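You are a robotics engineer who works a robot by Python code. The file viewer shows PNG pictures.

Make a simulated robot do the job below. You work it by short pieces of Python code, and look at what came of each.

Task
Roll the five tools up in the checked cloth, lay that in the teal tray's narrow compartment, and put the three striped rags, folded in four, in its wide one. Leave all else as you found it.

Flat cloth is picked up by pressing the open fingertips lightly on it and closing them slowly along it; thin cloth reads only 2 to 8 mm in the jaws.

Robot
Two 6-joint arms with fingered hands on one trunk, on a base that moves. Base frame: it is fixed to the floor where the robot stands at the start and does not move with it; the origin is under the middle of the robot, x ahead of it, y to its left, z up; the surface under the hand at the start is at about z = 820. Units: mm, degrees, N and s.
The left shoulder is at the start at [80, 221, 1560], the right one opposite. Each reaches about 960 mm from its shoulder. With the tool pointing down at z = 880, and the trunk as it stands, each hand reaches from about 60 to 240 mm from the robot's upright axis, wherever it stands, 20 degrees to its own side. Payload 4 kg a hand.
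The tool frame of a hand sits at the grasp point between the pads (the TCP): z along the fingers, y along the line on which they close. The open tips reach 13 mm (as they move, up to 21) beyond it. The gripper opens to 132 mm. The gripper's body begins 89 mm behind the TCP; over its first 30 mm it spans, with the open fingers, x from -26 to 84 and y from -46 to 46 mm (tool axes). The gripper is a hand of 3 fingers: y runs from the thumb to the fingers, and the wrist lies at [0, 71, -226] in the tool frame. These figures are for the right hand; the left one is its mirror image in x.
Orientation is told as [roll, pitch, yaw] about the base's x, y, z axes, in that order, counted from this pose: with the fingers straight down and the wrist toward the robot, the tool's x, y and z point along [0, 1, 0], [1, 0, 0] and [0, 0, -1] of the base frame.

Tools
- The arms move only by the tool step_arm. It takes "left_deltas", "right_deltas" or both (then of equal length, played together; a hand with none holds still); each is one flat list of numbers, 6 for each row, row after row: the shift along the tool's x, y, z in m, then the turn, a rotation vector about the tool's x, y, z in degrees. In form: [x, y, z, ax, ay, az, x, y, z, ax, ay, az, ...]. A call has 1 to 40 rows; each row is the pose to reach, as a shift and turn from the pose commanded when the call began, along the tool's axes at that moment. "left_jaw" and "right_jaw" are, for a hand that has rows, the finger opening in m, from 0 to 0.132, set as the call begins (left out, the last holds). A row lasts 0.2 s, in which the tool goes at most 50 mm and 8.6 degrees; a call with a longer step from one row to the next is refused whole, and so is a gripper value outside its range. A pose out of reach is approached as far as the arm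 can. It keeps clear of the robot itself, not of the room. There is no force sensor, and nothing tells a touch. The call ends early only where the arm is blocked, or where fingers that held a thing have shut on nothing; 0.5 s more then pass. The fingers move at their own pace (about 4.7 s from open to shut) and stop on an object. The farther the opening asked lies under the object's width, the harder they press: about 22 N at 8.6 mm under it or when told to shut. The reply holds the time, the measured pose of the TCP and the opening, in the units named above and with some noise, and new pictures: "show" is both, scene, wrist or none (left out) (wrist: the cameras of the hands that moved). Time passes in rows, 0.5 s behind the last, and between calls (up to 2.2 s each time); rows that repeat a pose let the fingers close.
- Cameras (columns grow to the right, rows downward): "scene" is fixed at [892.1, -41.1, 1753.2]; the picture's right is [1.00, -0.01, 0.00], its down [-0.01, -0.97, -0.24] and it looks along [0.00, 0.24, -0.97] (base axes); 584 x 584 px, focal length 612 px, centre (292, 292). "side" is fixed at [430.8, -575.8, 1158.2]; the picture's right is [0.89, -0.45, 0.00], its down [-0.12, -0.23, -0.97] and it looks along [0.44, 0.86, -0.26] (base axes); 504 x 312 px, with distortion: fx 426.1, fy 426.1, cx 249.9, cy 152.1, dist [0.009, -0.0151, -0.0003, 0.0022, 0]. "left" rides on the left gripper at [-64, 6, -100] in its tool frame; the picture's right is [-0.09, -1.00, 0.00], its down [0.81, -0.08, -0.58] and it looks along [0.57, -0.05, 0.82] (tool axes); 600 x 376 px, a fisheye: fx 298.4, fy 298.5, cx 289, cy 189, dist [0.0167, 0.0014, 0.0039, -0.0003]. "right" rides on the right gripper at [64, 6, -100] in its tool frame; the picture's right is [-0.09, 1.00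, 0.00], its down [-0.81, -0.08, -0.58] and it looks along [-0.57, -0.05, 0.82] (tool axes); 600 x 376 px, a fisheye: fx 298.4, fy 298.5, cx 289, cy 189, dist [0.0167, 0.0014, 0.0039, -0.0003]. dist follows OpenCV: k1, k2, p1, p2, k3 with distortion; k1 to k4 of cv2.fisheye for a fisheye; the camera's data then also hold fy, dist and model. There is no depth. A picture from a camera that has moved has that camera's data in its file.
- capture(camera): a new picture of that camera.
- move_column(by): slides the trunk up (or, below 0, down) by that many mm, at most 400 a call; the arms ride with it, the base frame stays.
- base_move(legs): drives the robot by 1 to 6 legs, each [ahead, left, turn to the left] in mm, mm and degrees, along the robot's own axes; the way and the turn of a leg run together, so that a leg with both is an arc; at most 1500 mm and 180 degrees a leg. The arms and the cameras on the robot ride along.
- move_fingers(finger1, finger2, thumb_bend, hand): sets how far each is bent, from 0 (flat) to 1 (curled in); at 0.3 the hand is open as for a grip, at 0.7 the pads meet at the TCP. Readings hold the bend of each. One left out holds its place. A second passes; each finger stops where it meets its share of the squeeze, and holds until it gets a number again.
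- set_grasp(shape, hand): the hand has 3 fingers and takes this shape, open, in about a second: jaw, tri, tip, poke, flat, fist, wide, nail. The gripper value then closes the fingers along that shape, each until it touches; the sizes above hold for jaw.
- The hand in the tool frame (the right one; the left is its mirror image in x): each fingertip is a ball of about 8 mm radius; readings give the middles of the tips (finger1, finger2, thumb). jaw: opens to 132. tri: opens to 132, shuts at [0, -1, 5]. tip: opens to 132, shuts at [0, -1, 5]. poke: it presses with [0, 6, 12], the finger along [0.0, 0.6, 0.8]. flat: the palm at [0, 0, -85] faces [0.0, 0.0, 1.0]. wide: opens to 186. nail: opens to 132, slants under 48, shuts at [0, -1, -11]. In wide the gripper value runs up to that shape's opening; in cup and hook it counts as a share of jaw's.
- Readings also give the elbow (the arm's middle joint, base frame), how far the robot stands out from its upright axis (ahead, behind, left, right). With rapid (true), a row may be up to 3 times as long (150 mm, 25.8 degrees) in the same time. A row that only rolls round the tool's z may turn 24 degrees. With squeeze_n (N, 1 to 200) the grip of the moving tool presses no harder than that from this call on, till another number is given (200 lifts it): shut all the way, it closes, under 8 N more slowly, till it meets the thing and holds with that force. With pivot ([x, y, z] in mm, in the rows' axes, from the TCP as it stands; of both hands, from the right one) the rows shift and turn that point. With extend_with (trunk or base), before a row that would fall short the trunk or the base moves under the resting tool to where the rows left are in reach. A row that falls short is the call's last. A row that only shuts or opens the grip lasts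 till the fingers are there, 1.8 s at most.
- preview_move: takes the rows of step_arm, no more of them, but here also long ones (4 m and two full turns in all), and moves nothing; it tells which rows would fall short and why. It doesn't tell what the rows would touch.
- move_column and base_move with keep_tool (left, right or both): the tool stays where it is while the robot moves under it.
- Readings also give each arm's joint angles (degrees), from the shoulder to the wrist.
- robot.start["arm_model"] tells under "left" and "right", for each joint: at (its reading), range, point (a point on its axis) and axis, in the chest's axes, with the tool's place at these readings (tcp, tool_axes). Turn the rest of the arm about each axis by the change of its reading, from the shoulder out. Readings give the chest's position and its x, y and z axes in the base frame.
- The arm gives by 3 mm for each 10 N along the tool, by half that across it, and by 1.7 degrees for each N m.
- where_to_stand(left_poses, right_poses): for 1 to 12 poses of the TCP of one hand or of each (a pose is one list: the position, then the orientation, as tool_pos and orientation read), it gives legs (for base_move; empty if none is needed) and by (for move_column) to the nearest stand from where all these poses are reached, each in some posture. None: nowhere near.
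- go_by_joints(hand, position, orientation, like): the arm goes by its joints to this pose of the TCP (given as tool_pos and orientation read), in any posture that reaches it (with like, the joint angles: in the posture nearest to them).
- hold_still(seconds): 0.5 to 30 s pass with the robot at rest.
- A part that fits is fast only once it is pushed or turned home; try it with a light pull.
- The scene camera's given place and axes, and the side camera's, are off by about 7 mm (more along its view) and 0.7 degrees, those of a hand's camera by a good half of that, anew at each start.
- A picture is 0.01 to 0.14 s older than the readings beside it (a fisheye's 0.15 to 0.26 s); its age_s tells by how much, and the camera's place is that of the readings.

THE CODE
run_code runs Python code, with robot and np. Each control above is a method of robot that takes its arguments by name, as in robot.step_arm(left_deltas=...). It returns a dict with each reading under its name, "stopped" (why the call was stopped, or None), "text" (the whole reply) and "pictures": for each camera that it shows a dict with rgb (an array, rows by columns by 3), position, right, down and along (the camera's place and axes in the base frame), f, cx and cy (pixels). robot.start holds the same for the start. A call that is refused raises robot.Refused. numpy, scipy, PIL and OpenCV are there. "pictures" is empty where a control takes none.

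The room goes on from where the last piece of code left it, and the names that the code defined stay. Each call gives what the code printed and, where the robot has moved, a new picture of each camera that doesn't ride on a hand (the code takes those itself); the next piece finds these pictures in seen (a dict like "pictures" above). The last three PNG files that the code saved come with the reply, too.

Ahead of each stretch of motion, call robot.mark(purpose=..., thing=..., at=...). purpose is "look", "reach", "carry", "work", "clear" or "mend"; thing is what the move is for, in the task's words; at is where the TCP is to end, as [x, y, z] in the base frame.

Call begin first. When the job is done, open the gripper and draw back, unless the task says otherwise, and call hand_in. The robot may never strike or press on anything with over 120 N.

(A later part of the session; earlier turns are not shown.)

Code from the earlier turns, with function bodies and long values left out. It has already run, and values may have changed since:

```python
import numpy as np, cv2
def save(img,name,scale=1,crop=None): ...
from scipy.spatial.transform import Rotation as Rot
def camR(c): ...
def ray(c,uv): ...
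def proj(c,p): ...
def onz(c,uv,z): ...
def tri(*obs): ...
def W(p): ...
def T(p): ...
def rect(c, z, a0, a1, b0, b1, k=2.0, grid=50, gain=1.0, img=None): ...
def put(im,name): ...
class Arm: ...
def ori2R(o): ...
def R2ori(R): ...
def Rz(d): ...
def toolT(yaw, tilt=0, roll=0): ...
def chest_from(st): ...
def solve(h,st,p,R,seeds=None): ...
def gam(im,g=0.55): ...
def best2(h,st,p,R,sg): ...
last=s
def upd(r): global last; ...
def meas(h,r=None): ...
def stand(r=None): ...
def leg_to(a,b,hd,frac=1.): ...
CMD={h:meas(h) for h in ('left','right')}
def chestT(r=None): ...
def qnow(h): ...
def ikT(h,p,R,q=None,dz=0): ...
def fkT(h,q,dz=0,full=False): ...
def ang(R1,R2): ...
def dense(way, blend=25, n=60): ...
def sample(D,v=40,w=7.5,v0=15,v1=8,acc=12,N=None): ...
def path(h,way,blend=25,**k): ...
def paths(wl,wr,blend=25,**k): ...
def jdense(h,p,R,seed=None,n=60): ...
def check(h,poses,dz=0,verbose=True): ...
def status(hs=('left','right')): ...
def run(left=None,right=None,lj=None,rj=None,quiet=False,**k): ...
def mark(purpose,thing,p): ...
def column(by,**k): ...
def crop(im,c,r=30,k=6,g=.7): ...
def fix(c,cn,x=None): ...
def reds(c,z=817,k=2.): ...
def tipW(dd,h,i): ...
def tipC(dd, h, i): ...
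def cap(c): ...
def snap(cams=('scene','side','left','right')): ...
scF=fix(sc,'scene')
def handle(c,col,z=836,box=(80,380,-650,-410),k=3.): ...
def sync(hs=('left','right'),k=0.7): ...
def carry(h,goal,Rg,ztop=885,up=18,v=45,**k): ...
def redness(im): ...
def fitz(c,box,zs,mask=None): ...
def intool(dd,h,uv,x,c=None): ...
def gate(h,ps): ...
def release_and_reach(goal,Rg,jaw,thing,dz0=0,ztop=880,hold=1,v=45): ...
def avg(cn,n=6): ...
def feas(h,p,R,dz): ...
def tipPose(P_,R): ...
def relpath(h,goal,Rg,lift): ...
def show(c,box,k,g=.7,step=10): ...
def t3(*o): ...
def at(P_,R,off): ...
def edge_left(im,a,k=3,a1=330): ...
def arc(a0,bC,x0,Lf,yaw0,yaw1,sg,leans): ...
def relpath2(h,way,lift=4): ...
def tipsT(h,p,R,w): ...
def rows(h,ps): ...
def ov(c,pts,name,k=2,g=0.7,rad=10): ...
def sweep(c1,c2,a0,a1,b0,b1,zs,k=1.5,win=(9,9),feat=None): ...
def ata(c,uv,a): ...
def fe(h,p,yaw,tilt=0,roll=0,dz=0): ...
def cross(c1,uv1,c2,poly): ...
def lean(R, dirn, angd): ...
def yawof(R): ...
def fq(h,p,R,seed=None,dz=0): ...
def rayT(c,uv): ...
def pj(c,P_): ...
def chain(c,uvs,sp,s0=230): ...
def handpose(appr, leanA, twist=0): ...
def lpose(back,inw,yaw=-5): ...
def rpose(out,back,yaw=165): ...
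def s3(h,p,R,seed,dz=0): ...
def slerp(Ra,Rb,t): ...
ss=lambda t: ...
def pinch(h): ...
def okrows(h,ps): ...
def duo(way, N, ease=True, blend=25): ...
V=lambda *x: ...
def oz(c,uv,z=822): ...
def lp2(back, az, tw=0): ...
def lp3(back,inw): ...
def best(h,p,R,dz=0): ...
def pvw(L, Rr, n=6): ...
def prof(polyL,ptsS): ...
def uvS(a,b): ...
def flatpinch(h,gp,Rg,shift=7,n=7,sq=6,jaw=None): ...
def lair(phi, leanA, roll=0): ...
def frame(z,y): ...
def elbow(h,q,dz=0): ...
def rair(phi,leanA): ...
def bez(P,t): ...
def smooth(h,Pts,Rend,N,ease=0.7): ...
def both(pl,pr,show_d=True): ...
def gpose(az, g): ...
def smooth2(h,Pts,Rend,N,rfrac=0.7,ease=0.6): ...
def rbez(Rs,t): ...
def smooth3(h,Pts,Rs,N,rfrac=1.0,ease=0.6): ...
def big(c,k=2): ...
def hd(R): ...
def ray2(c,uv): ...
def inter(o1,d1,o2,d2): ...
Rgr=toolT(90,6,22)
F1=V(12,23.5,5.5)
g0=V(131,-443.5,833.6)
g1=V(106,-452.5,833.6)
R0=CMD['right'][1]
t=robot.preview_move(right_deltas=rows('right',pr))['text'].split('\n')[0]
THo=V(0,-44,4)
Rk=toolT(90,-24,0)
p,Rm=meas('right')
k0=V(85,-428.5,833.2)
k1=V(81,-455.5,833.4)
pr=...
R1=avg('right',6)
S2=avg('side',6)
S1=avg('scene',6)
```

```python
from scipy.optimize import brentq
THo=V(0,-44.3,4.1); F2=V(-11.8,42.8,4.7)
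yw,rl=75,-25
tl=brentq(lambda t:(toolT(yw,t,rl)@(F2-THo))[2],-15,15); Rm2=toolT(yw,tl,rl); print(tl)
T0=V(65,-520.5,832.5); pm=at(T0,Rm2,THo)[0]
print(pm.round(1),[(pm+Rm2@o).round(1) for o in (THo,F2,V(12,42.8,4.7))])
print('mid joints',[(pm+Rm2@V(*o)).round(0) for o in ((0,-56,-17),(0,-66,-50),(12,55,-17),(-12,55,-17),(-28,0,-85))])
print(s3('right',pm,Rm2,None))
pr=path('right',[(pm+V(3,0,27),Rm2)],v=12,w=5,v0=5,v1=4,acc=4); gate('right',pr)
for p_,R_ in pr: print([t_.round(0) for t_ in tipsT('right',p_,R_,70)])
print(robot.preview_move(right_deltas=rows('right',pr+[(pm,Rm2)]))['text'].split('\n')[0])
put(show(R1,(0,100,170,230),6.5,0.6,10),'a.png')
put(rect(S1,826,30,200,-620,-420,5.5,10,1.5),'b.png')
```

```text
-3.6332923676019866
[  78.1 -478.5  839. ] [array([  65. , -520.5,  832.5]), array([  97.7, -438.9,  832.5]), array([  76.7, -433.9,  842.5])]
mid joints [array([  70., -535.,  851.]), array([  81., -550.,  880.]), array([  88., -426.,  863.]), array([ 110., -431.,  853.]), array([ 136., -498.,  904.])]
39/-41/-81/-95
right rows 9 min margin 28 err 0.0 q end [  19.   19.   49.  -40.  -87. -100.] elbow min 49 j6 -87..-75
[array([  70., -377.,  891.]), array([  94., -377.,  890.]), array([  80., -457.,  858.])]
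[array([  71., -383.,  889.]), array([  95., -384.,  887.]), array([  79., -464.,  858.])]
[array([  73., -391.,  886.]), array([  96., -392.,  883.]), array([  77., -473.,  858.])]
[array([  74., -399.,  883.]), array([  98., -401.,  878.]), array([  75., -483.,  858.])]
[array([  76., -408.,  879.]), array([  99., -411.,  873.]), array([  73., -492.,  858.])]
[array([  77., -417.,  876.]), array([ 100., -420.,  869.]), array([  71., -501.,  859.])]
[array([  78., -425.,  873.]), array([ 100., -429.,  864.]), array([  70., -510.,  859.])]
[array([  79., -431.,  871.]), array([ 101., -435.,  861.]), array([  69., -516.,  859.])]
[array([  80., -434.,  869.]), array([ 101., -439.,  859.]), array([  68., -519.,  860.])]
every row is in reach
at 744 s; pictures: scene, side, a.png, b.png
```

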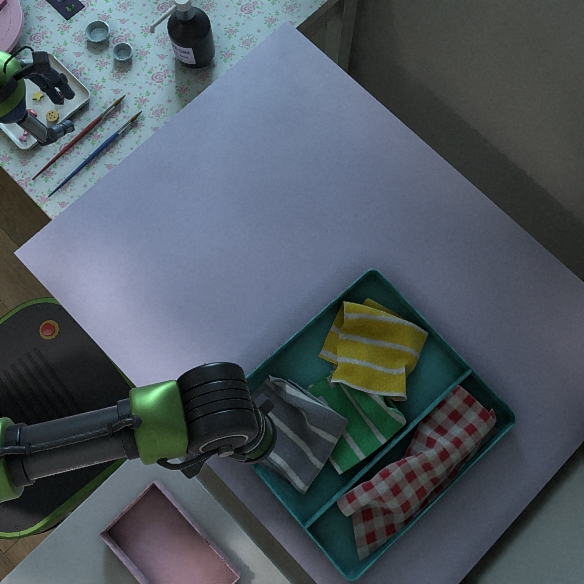

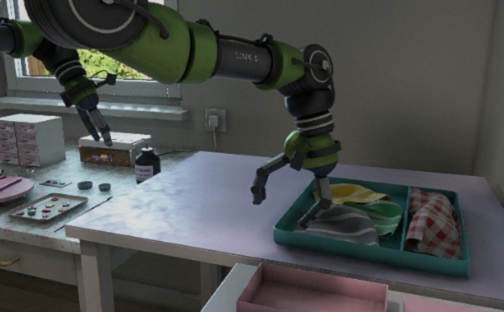

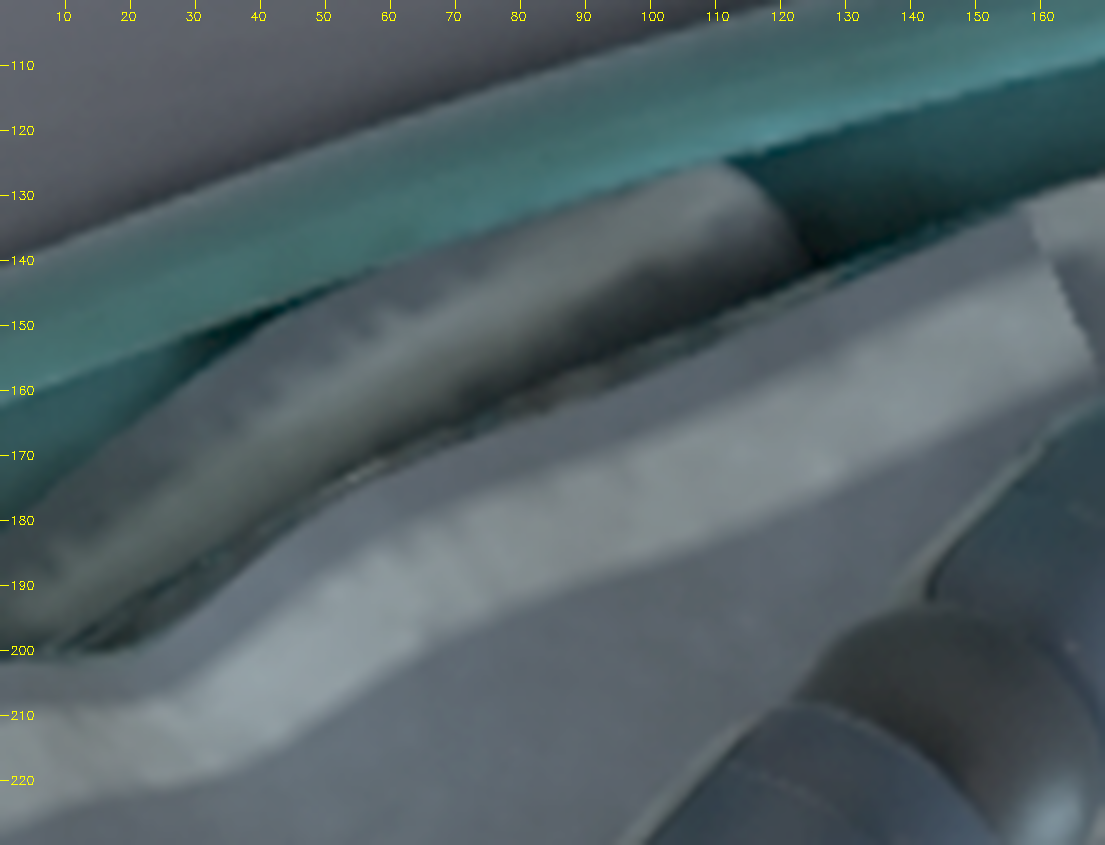

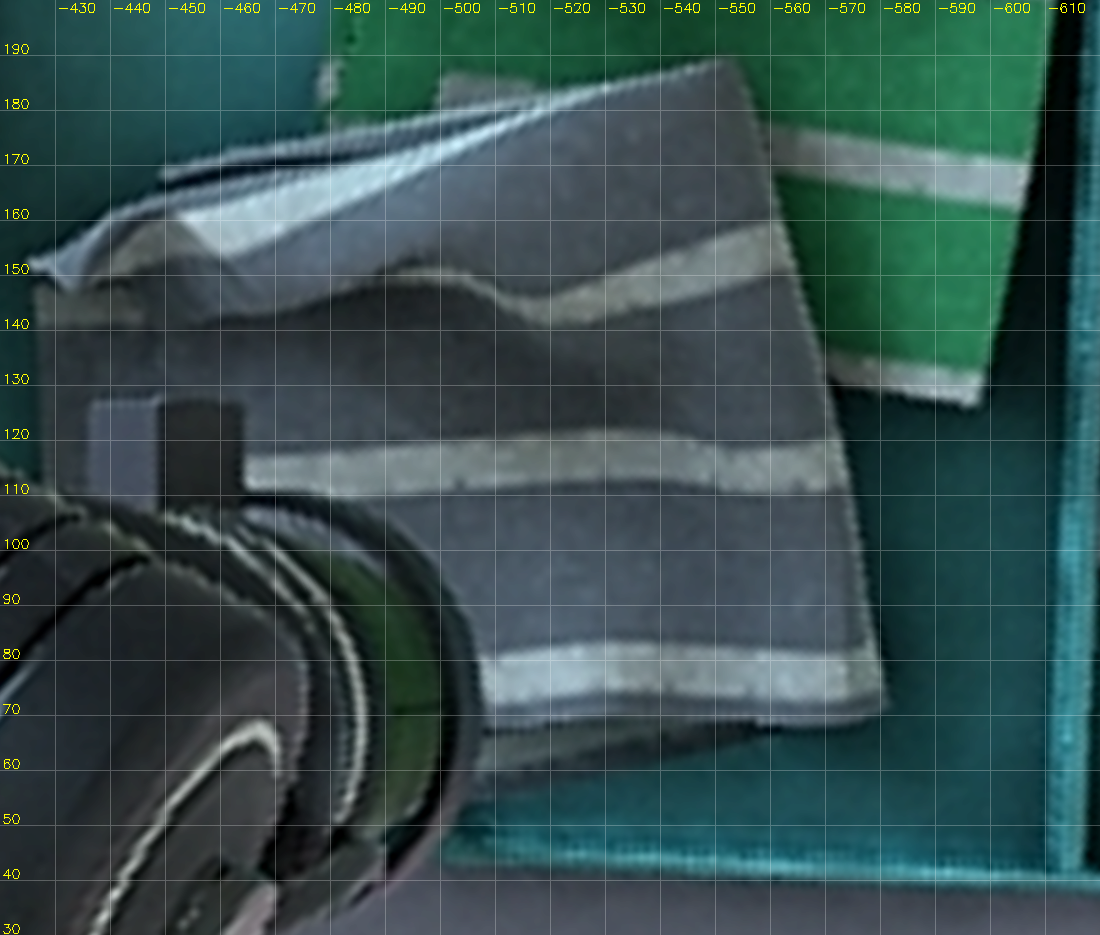

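```python
THo=V(0,-37.2,4.1); F2=V(-11.8,36,4.8)
yw,rl=75,-25
tl=brentq(lambda t:(toolT(yw,t,rl)@(F2-THo))[2],-15,15); Rm2=toolT(yw,tl,rl); print(tl)
T0=V(62,-506.5,832.5); pm=at(T0,Rm2,THo)[0]
print(pm.round(1),[(pm+Rm2@o).round(1) for o in (THo,F2,V(12,36,4.7))])
pr=path('right',[(pm+V(3,0,25),Rm2)],v=12,w=5.5,v0=5,v1=4,acc=4); gate('right',pr)
mark('mend','grey striped rag',pm)
r=run(right=pr,rj=56)
R1=avg('right',6); S2=avg('side',6)
p,Rm=meas('right'); print([(p+Rm@np.array(t_)).round(1) for t_ in last['right_fingertips']],T(R1['position']))
ov(R1,[T0-V(0,0,8),pm+Rm2@F2-V(0,0,8)],'a.png'); put(rect(R1,825,30,160,-570,-395,6.4,10,1.5),'b.png'); put(show(S2,(260,170,420,260),7,0.6,10),'c.png')
```

```text
-4.391345549973586
[  73.2 -471.4  839.1] [array([  62. , -506.5,  832.5]), array([  91. , -438.3,  832.5]), array([  70.1, -433.5,  842.6])]
right rows 8 min margin 28 err 0.0 q end [  19.   18.   51.  -39.  -87. -100.] elbow min 51 j6 -87..-75
right pos [  76.2 -470.3  862.7] err [ 0.   1.1 -1.4] ang err 0.3 w 56.3 tips [[12.1, 36.2, 4.9], [-12.0, 36.4, 4.9], [-0.4, -36.4, 4.1]] q [  19.   17.   53.  -39.  -87. -101.]
t 745.8 stopped None chest z 1576.2
wall 3
[array([  73.1, -432.1,  866.3]), array([  94.4, -436.9,  856.1]), array([  65.5, -504.7,  855.9])] [  61.  -470.   968.2]
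at 746 s; pictures: scene, side, a.png, b.png, c.png
```

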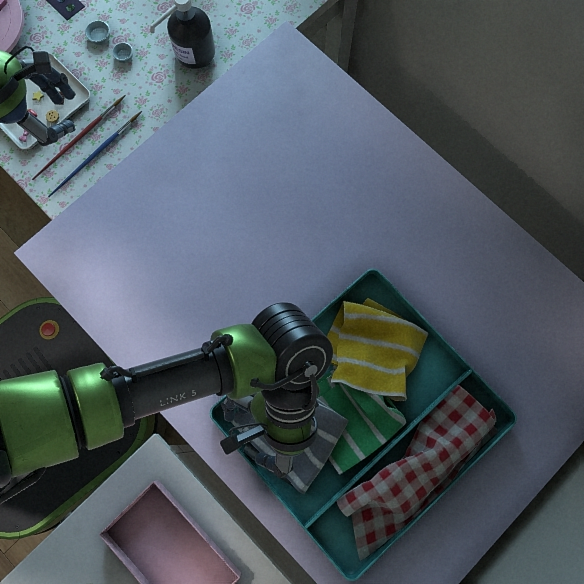

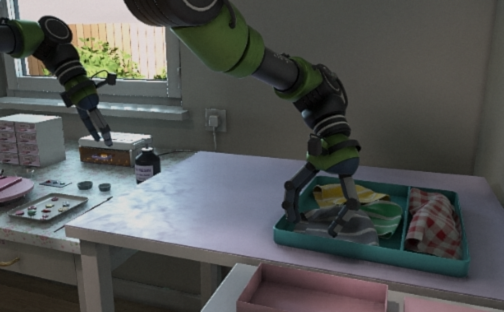

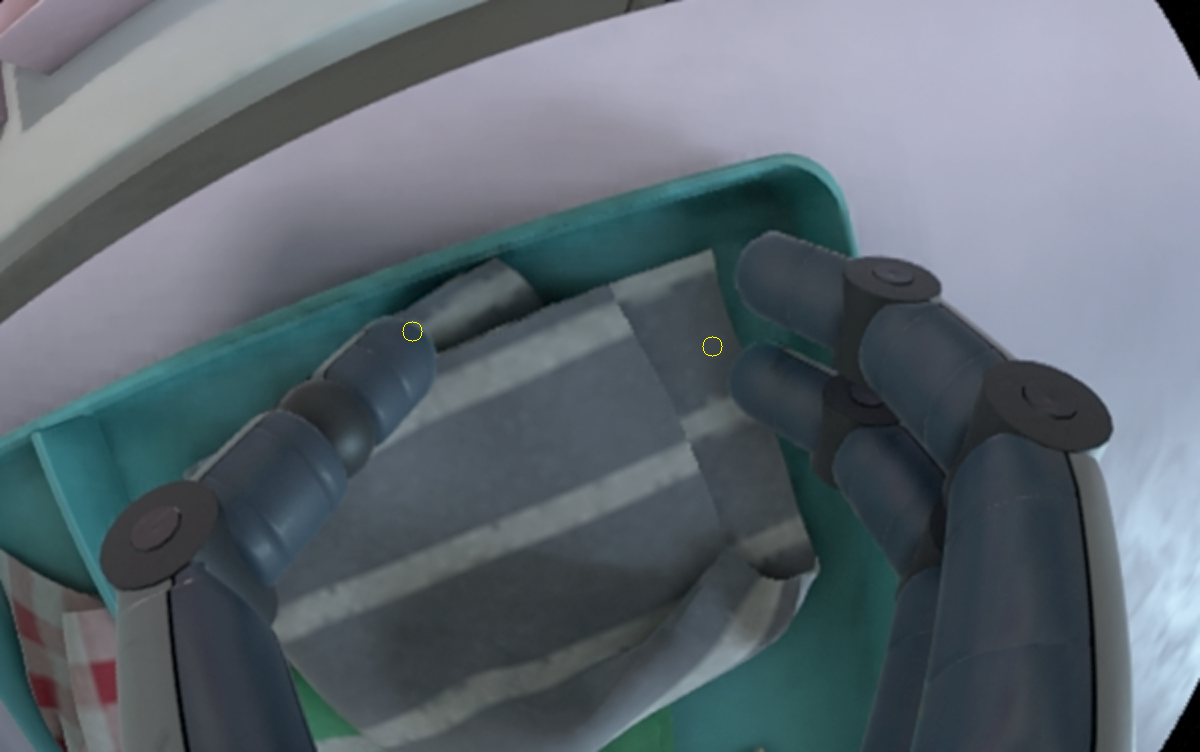

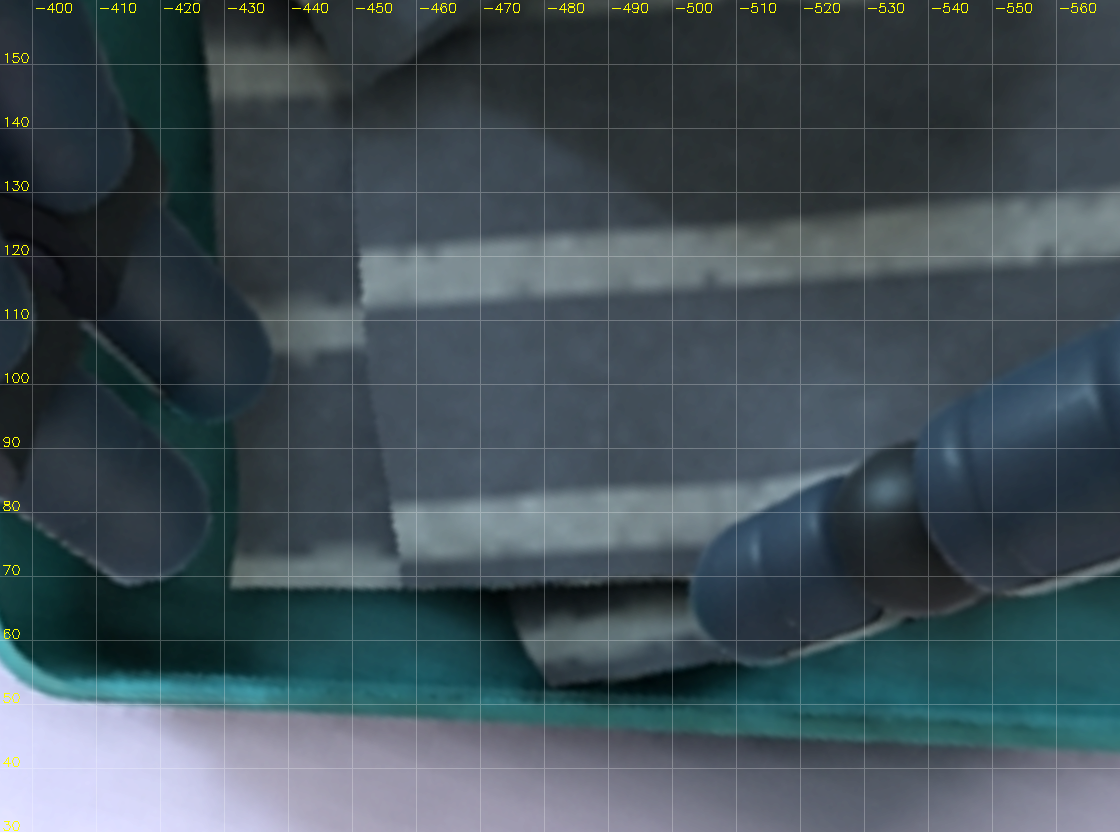

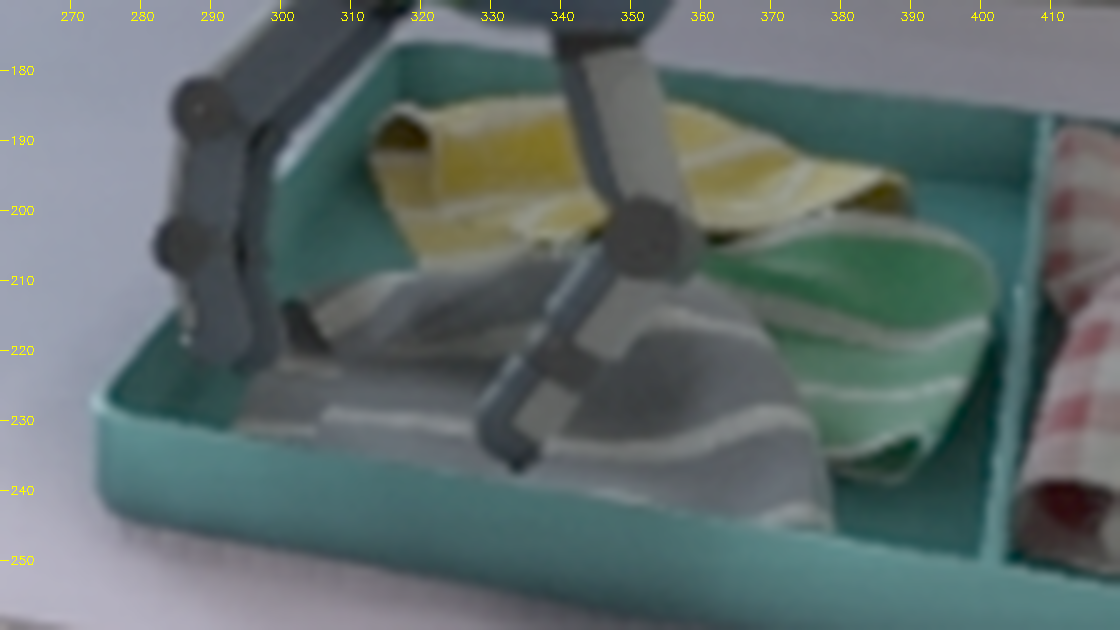

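```python
T0=V(61.3,-511.5,831.8); pm=at(T0,Rm2,THo)[0]
pr=[(pm+V(a_,b_,z_),Rm2) for a_,b_,z_ in ((2.5,3,21),(1.2,1.2,14),(0.3,0,7.5),(0,0,3),(0,0,0.7),(0,0,0))]
gate('right',pr)
r=run(right=pr)
p,Rm=meas('right'); print(Rot.from_matrix(CMD['right'][1].T@Rm).as_rotvec(degrees=True).round(2),[(p+Rm@np.array(t_)).round(1) for t_ in last['right_fingertips']])
R1=avg('right',6); ov(R1,[],'a.png')
```

```text
right rows 6 min margin 29 err 0.0 q end [ 20.  21.  42. -40. -82. -97.] elbow min 42 j6 -86..-82
right pos [  72.5 -475.9  841.3] err [-0.   0.5  2.9] ang err 0.6 w 56.2 tips [[12.1, 36.2, 4.9], [-12.0, 36.4, 4.9], [-0.4, -36.4, 4.1]] q [ 20.  20.  43. -40. -83. -97.]
t 747.2 stopped None chest z 1576.4
wall 5
[0.3 0.1 0.5] [array([  69.4, -437.6,  844.5]), array([  90.7, -442.5,  834.3]), array([  61.6, -510.3,  835. ])]
at 747 s; pictures: scene, side, a.png
```

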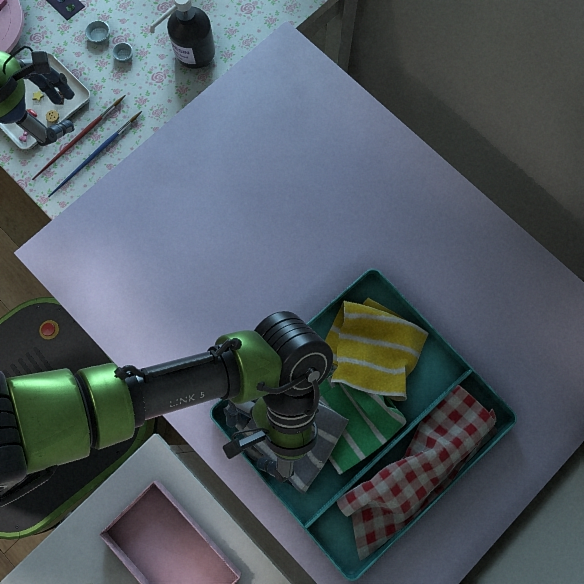

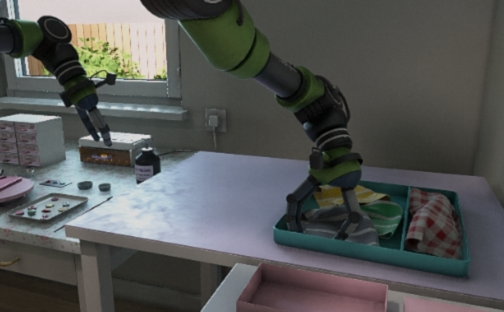

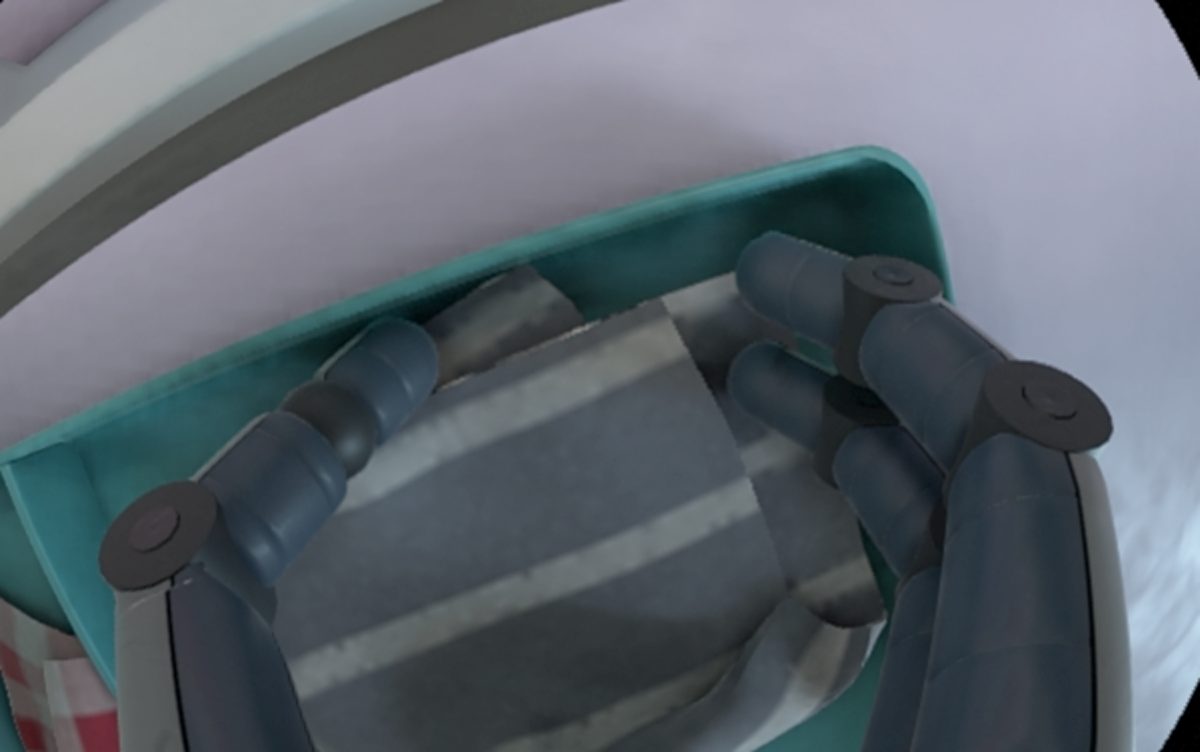

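```python
mid=pm+Rm2@(THo+F2)/2+V(0,0,1.0)
def pose_w(w,yw):
    th=V(0,-(w/2+8.5),4.1); f2=V(-12,w/2+8.2,5.0)
    t=brentq(lambda t:(toolT(yw,t,rl)@(f2-th))[2],-15,15); R_=toolT(yw,t+0.3,rl)
    return at(mid,R_,(th+f2)/2)
pr=[pose_w(w,y) for w,y in ((53,74.3),(48,73),(42,71),(37,69.3),(35,68.8))]
pe,Re=pr[-1]
pr+=[(pe+V(a_,0,z_),Re) for a_,z_ in ((0,0.5),(0,3),(0.5,9),(2,18),(4,28))]
gate('right',pr)
r=run(right=pr,rj=35)
R1=avg('right',6); S2=avg('side',6)
ov(R1,[],'a.png'); put(rect(R1,826,30,200,-600,-400,5.6,10,1.5),'b.png'); put(show(S2,(260,170,420,260),7,0.6,10),'c.png')
```

```text
right rows 10 min margin 26 err 0.0 q end [ 21.  20.  49. -36. -89. -98.] elbow min 38 j6 -89..-82
right pos [  75.8 -475.6  863.5] err [-0.6  1.1 -3.9] ang err 0.2 w 33.5 tips [[12.4, 24.9, 4.9], [-12.7, 24.9, 6.6], [0.5, -26.0, 3.6]] q [ 22.  19.  51. -36. -89. -99.]
t 749.5 stopped stopped in row 10 (right hand): the held thing left the tool; the commanded pose is now the measured one chest z 1576.2
wall 13
STOPPED time: 749.5
left_tool_pos: [565.3, 431.0, 945.3]
left_orientation: [-22.9, -10.4, 100.8]
left_width: 27.8
left_shape: jaw
left_bend: [0.62, 0.61, 0.62]
left_fingertips: [[-12.8, 22.2, 5.4], [11.8, 21.6, 4.3], [0.3, -22.8, 4.2]]
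left_joint angles: [-5.6, -5.9, 0.0, 96.2, 35.6, -85.4, 56.1]
left_elbow: [184.0, 258.0, 1199.0]
right_tool_pos: [834.4, -30.1, 863.5]
right_orientation: [25.0, -6.4, 112.5]
right_width: 33.5
right_shape: jaw
right_bend: [0.6, 0.6, 0.6]
right_fingertips: [[12.4, 24.9, 4.9], [-12.7, 24.9, 6.6], [0.5, -26.0, 3.6]]
right_joint angles: [21.6, 18.6, 0.0, 50.6, -36.1, -88.8, -98.6]
right_elbow: [610.0, -40.0, 1233.0]
right joints allow a turn about the tool's z of: [30.0, -60.0]
trunk travel left (down, up): [-829.0, 11.0]
robot x, y, heading: [260.3, 34.1, 38.5]
stands out: [570.0, 290.0, 300.0, 490.0]
chest position: [263.3, 37.7, 1576.2]
chest axes: [[0.7806, 0.625, -0.002], [-0.625, 0.7807, 0.0004], [0.0018, 0.0009, 1.0]]
stopped in row 10 (right hand): the held thing left the tool; the commanded pose is now the measured one
at 750 s; pictures: scene, side, a.png, b.png, c.png
```

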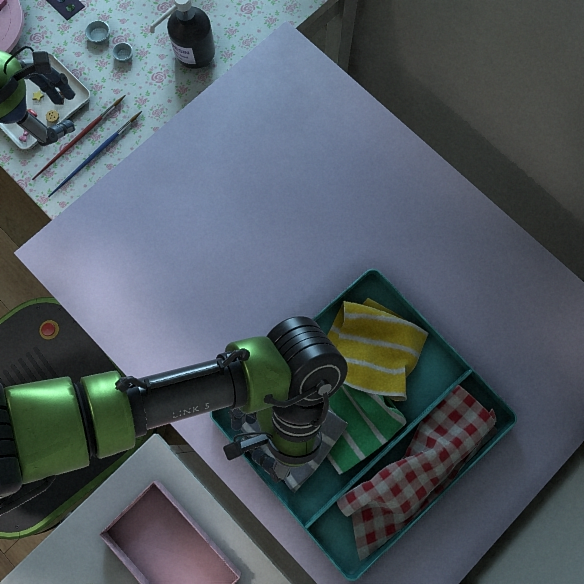

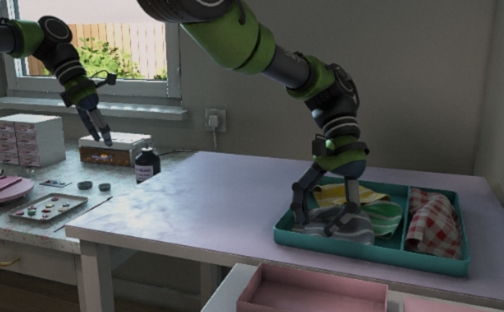

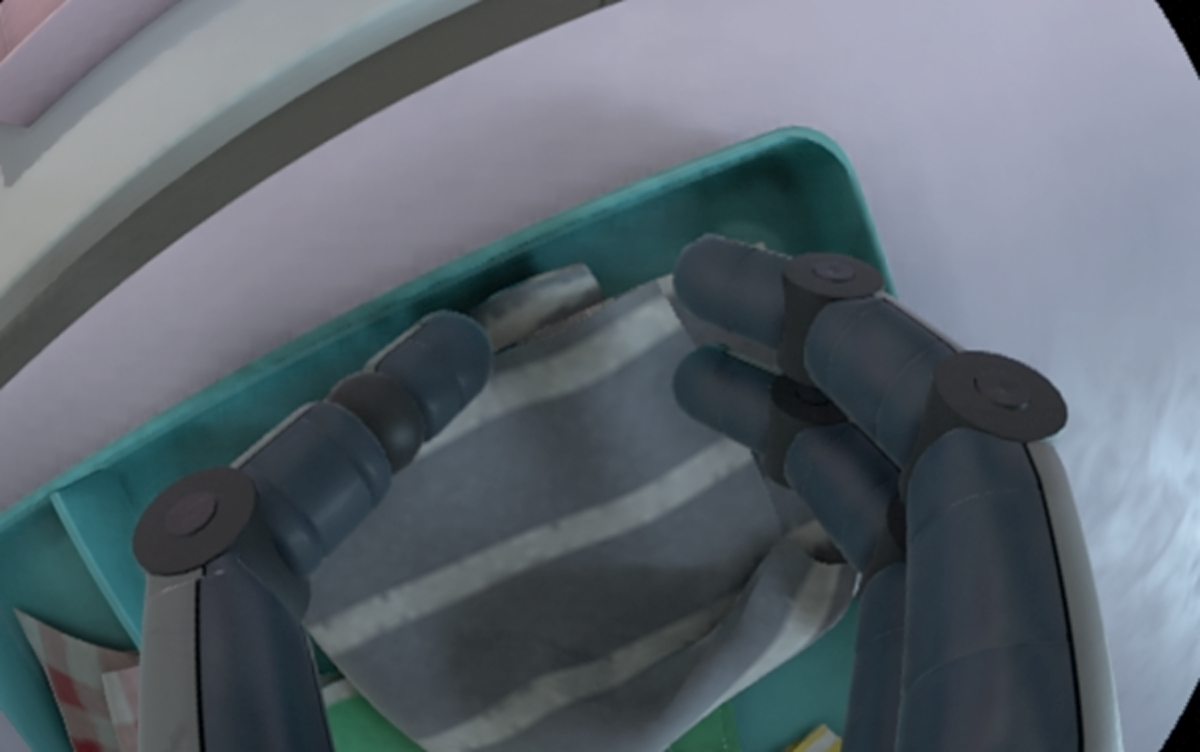

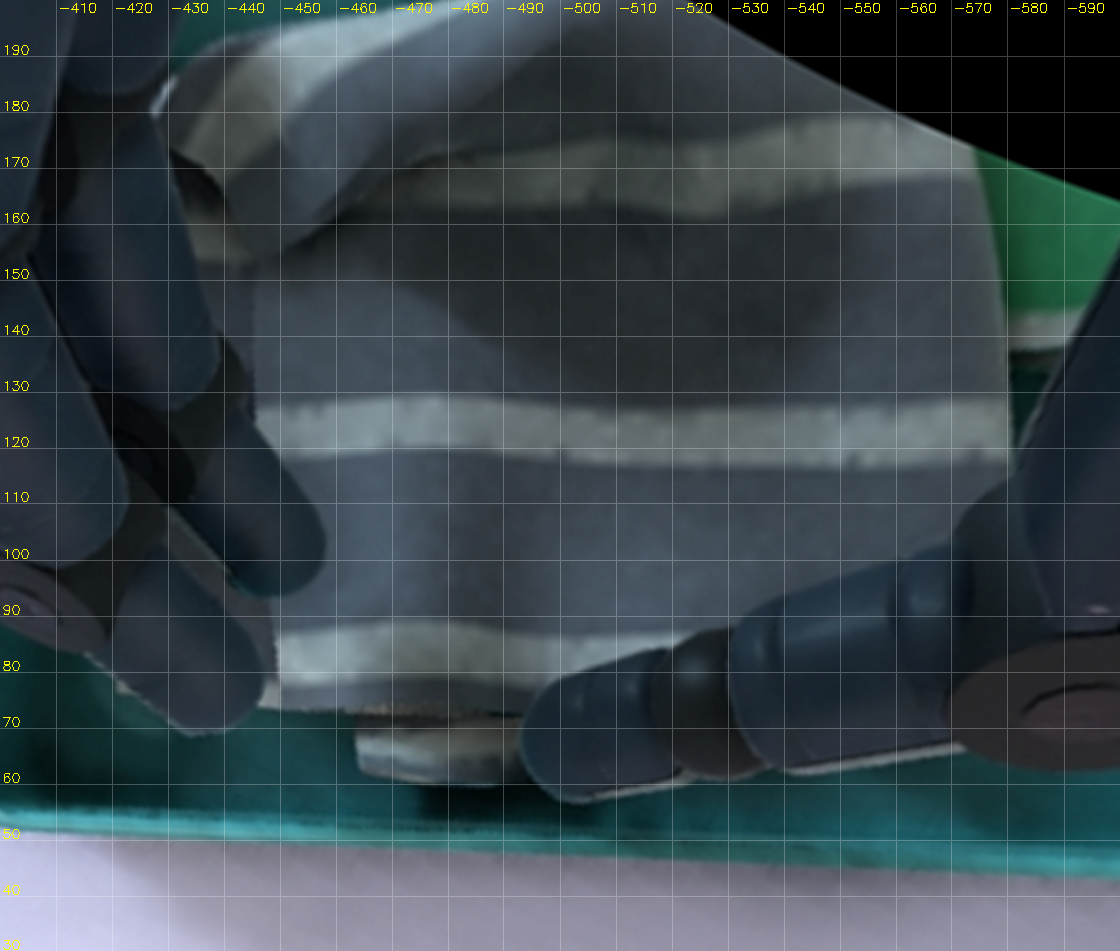

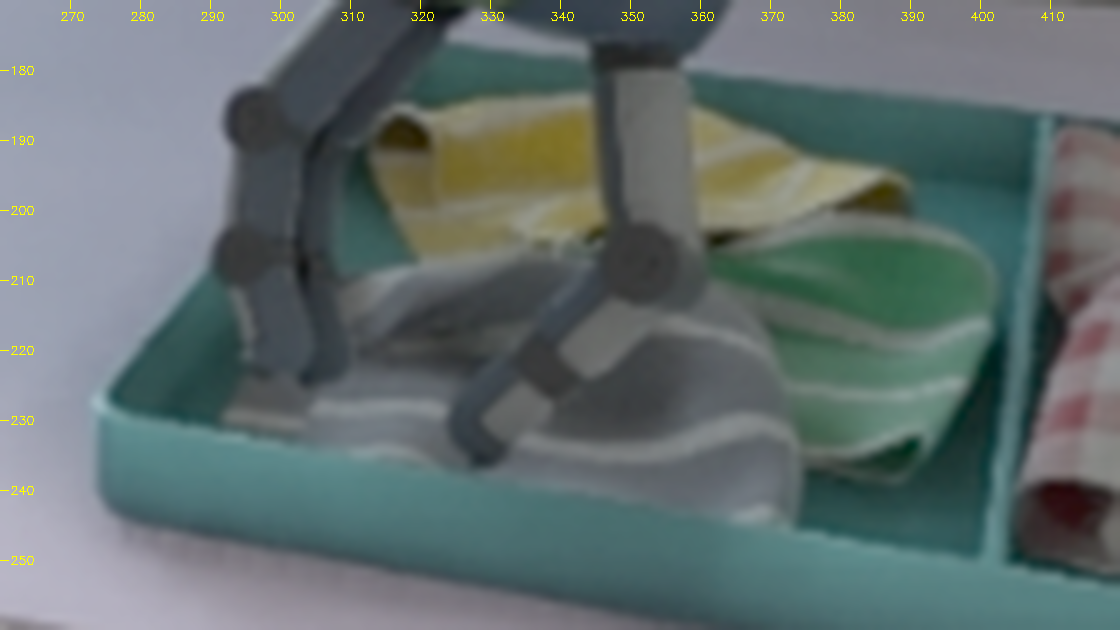

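```python
CMD['right']=meas('right')
p0,R0=CMD['right']
pr=path('right',[(p0+V(6,0,45),slerp(R0,toolT(90,0,5),0.3)),(V(90,-400,965),slerp(R0,toolT(90,0,8),0.75)),(V(80,-270,1010),toolT(90,0,8))],blend=40,v=26,w=6,v0=8,v1=6,acc=6); gate('right',pr)
t=robot.preview_move(right_deltas=rows('right',pr))['text'].split('\n')[0]; print(t)
mark('clear','grey striped rag',pr[-1][0])
r=run(right=pr,rj=90)
S1=avg('scene',8); S2=avg('side',8)
put(rect(S1,828,20,400,-730,-385,2.9,20,1.5),'a.png'); put(show(S2,(260,160,480,285),5.3,0.6,10),'b.png')
ov(S1,[],'c.png')
```

```text
right rows 14 min margin 15 err 0.0 q end [ -17.  -14.  115.  -41. -100.  -83.] elbow min 54 j6 -100..-89
every row is in reach
right pos [  80.3 -269.9 1010.3] err [0.3 0.1 0.3] ang err 0.2 w 90.4 tips [[12.0, 51.7, 5.9], [-12.1, 51.3, 6.3], [-0.3, -53.4, 4.3]] q [ -17.  -14.  116.  -41. -100.  -83.]
t 752.7 stopped None chest z 1576.2
wall 3
at 753 s; pictures: scene, side, a.png, b.png, c.png
```

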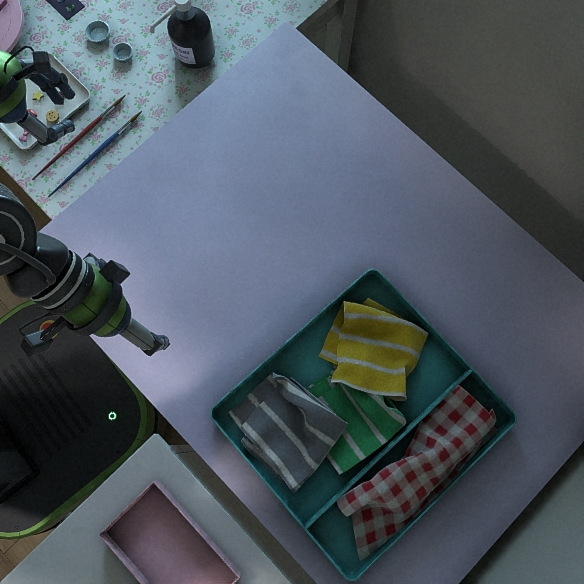

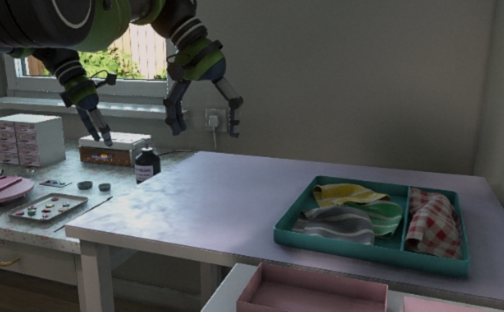

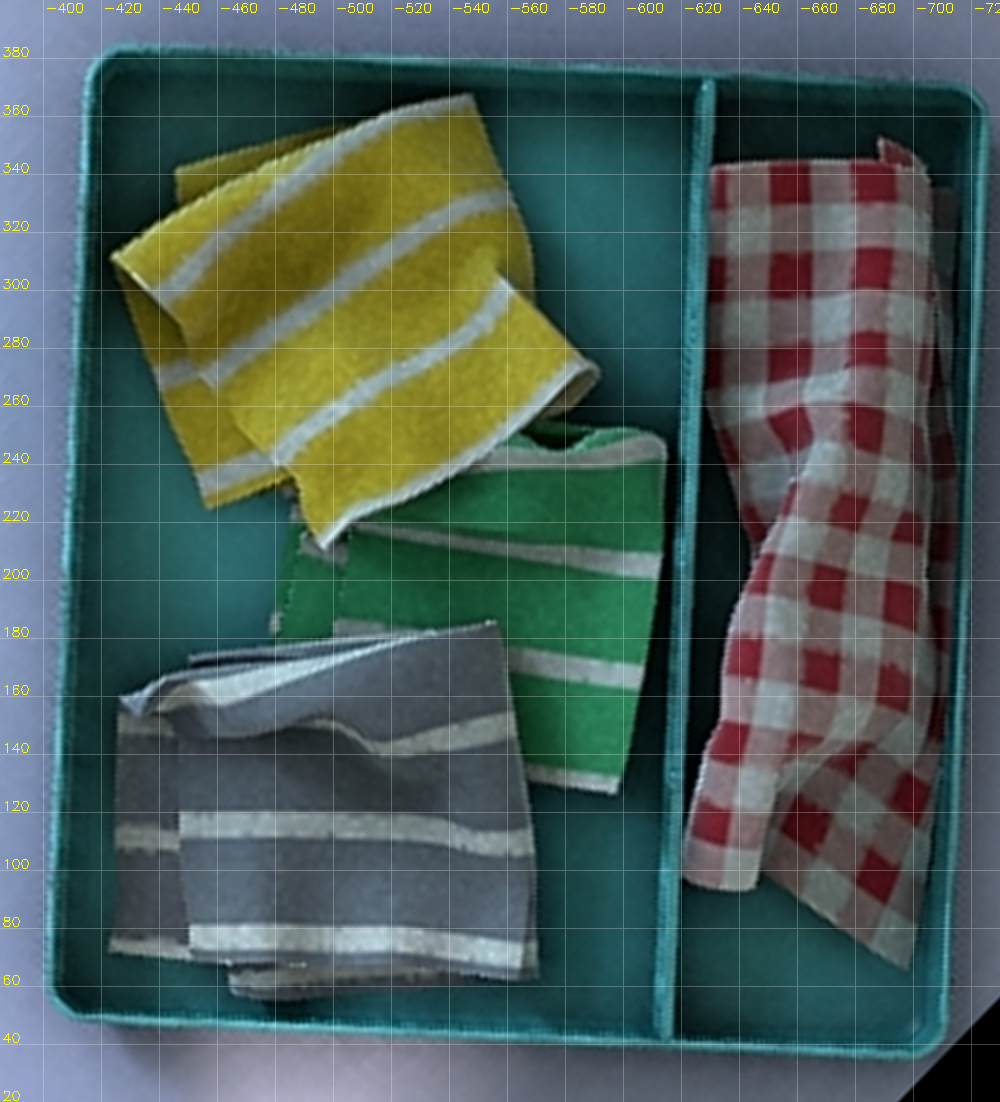

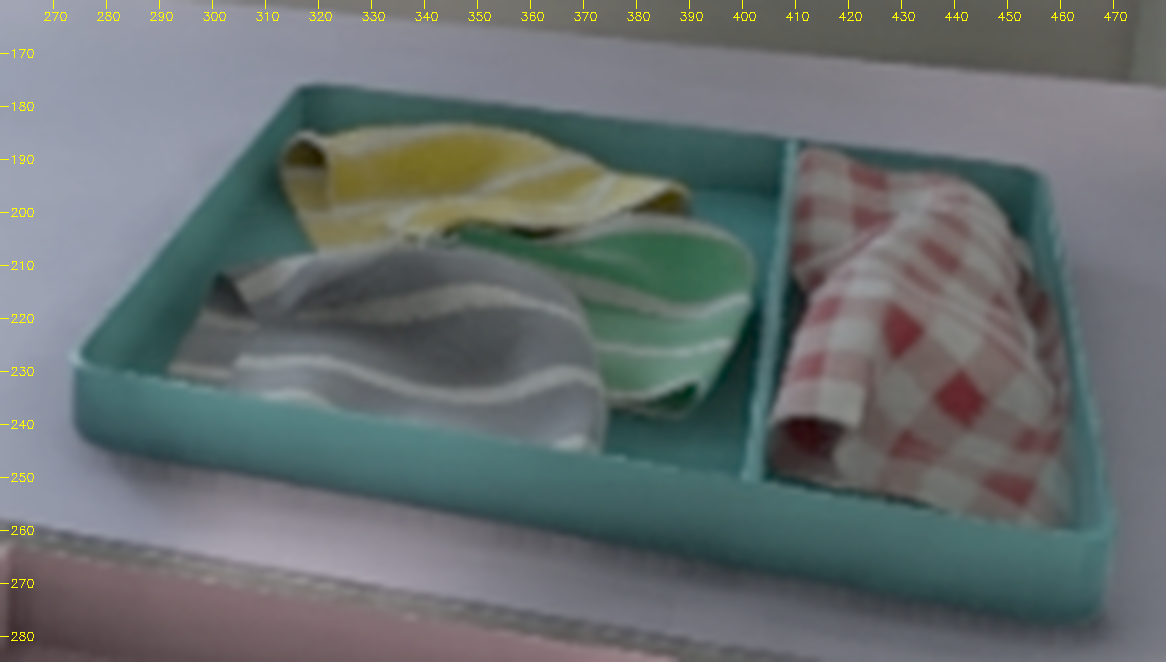

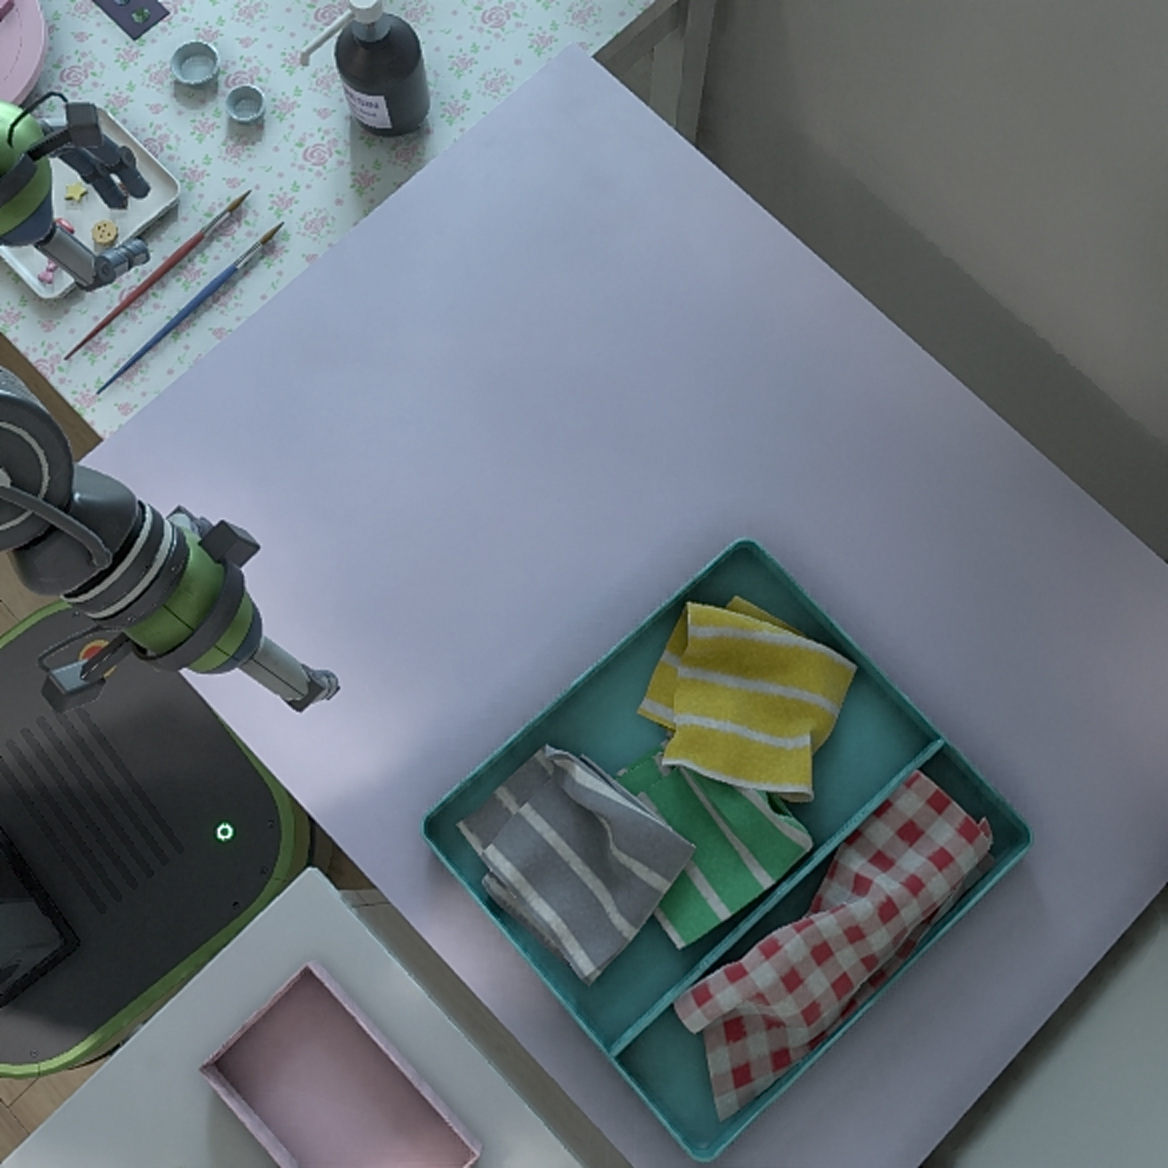

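```python
a=gam(scF['rgb'],0.7); b=gam(S1['rgb'],0.7)
put(cv2.resize(np.hstack([a,b]),None,fx=1.4,fy=1.4,interpolation=cv2.INTER_CUBIC),'a.png')
s0=robot.start['pictures']['side']['rgb']
put(cv2.resize(np.vstack([gam(s0,0.7),gam(S2['rgb'],0.7)]),None,fx=2,fy=2,interpolation=cv2.INTER_CUBIC),'b.png')
status()
```

```text
left pos [199.5  44.2 945.2] err [-0.5 -0.8  0.2] ang err 0.1 w 27.8 tips [[-12.8, 22.2, 5.4], [11.8, 21.6, 4.3], [0.3, -22.8, 4.2]] q [ -6.  -6.  96.  36. -85.  56.]
right pos [  80.3 -269.9 1010.3] err [0.3 0.1 0.3] ang err 0.2 w 90.4 tips [[12.0, 51.7, 5.9], [-12.1, 51.3, 6.3], [-0.3, -53.4, 4.3]] q [ -17.  -14.  116.  -41. -100.  -83.]
t 752.7 stopped None chest z 1576.2
at 753 s; pictures: a.png, b.png
```

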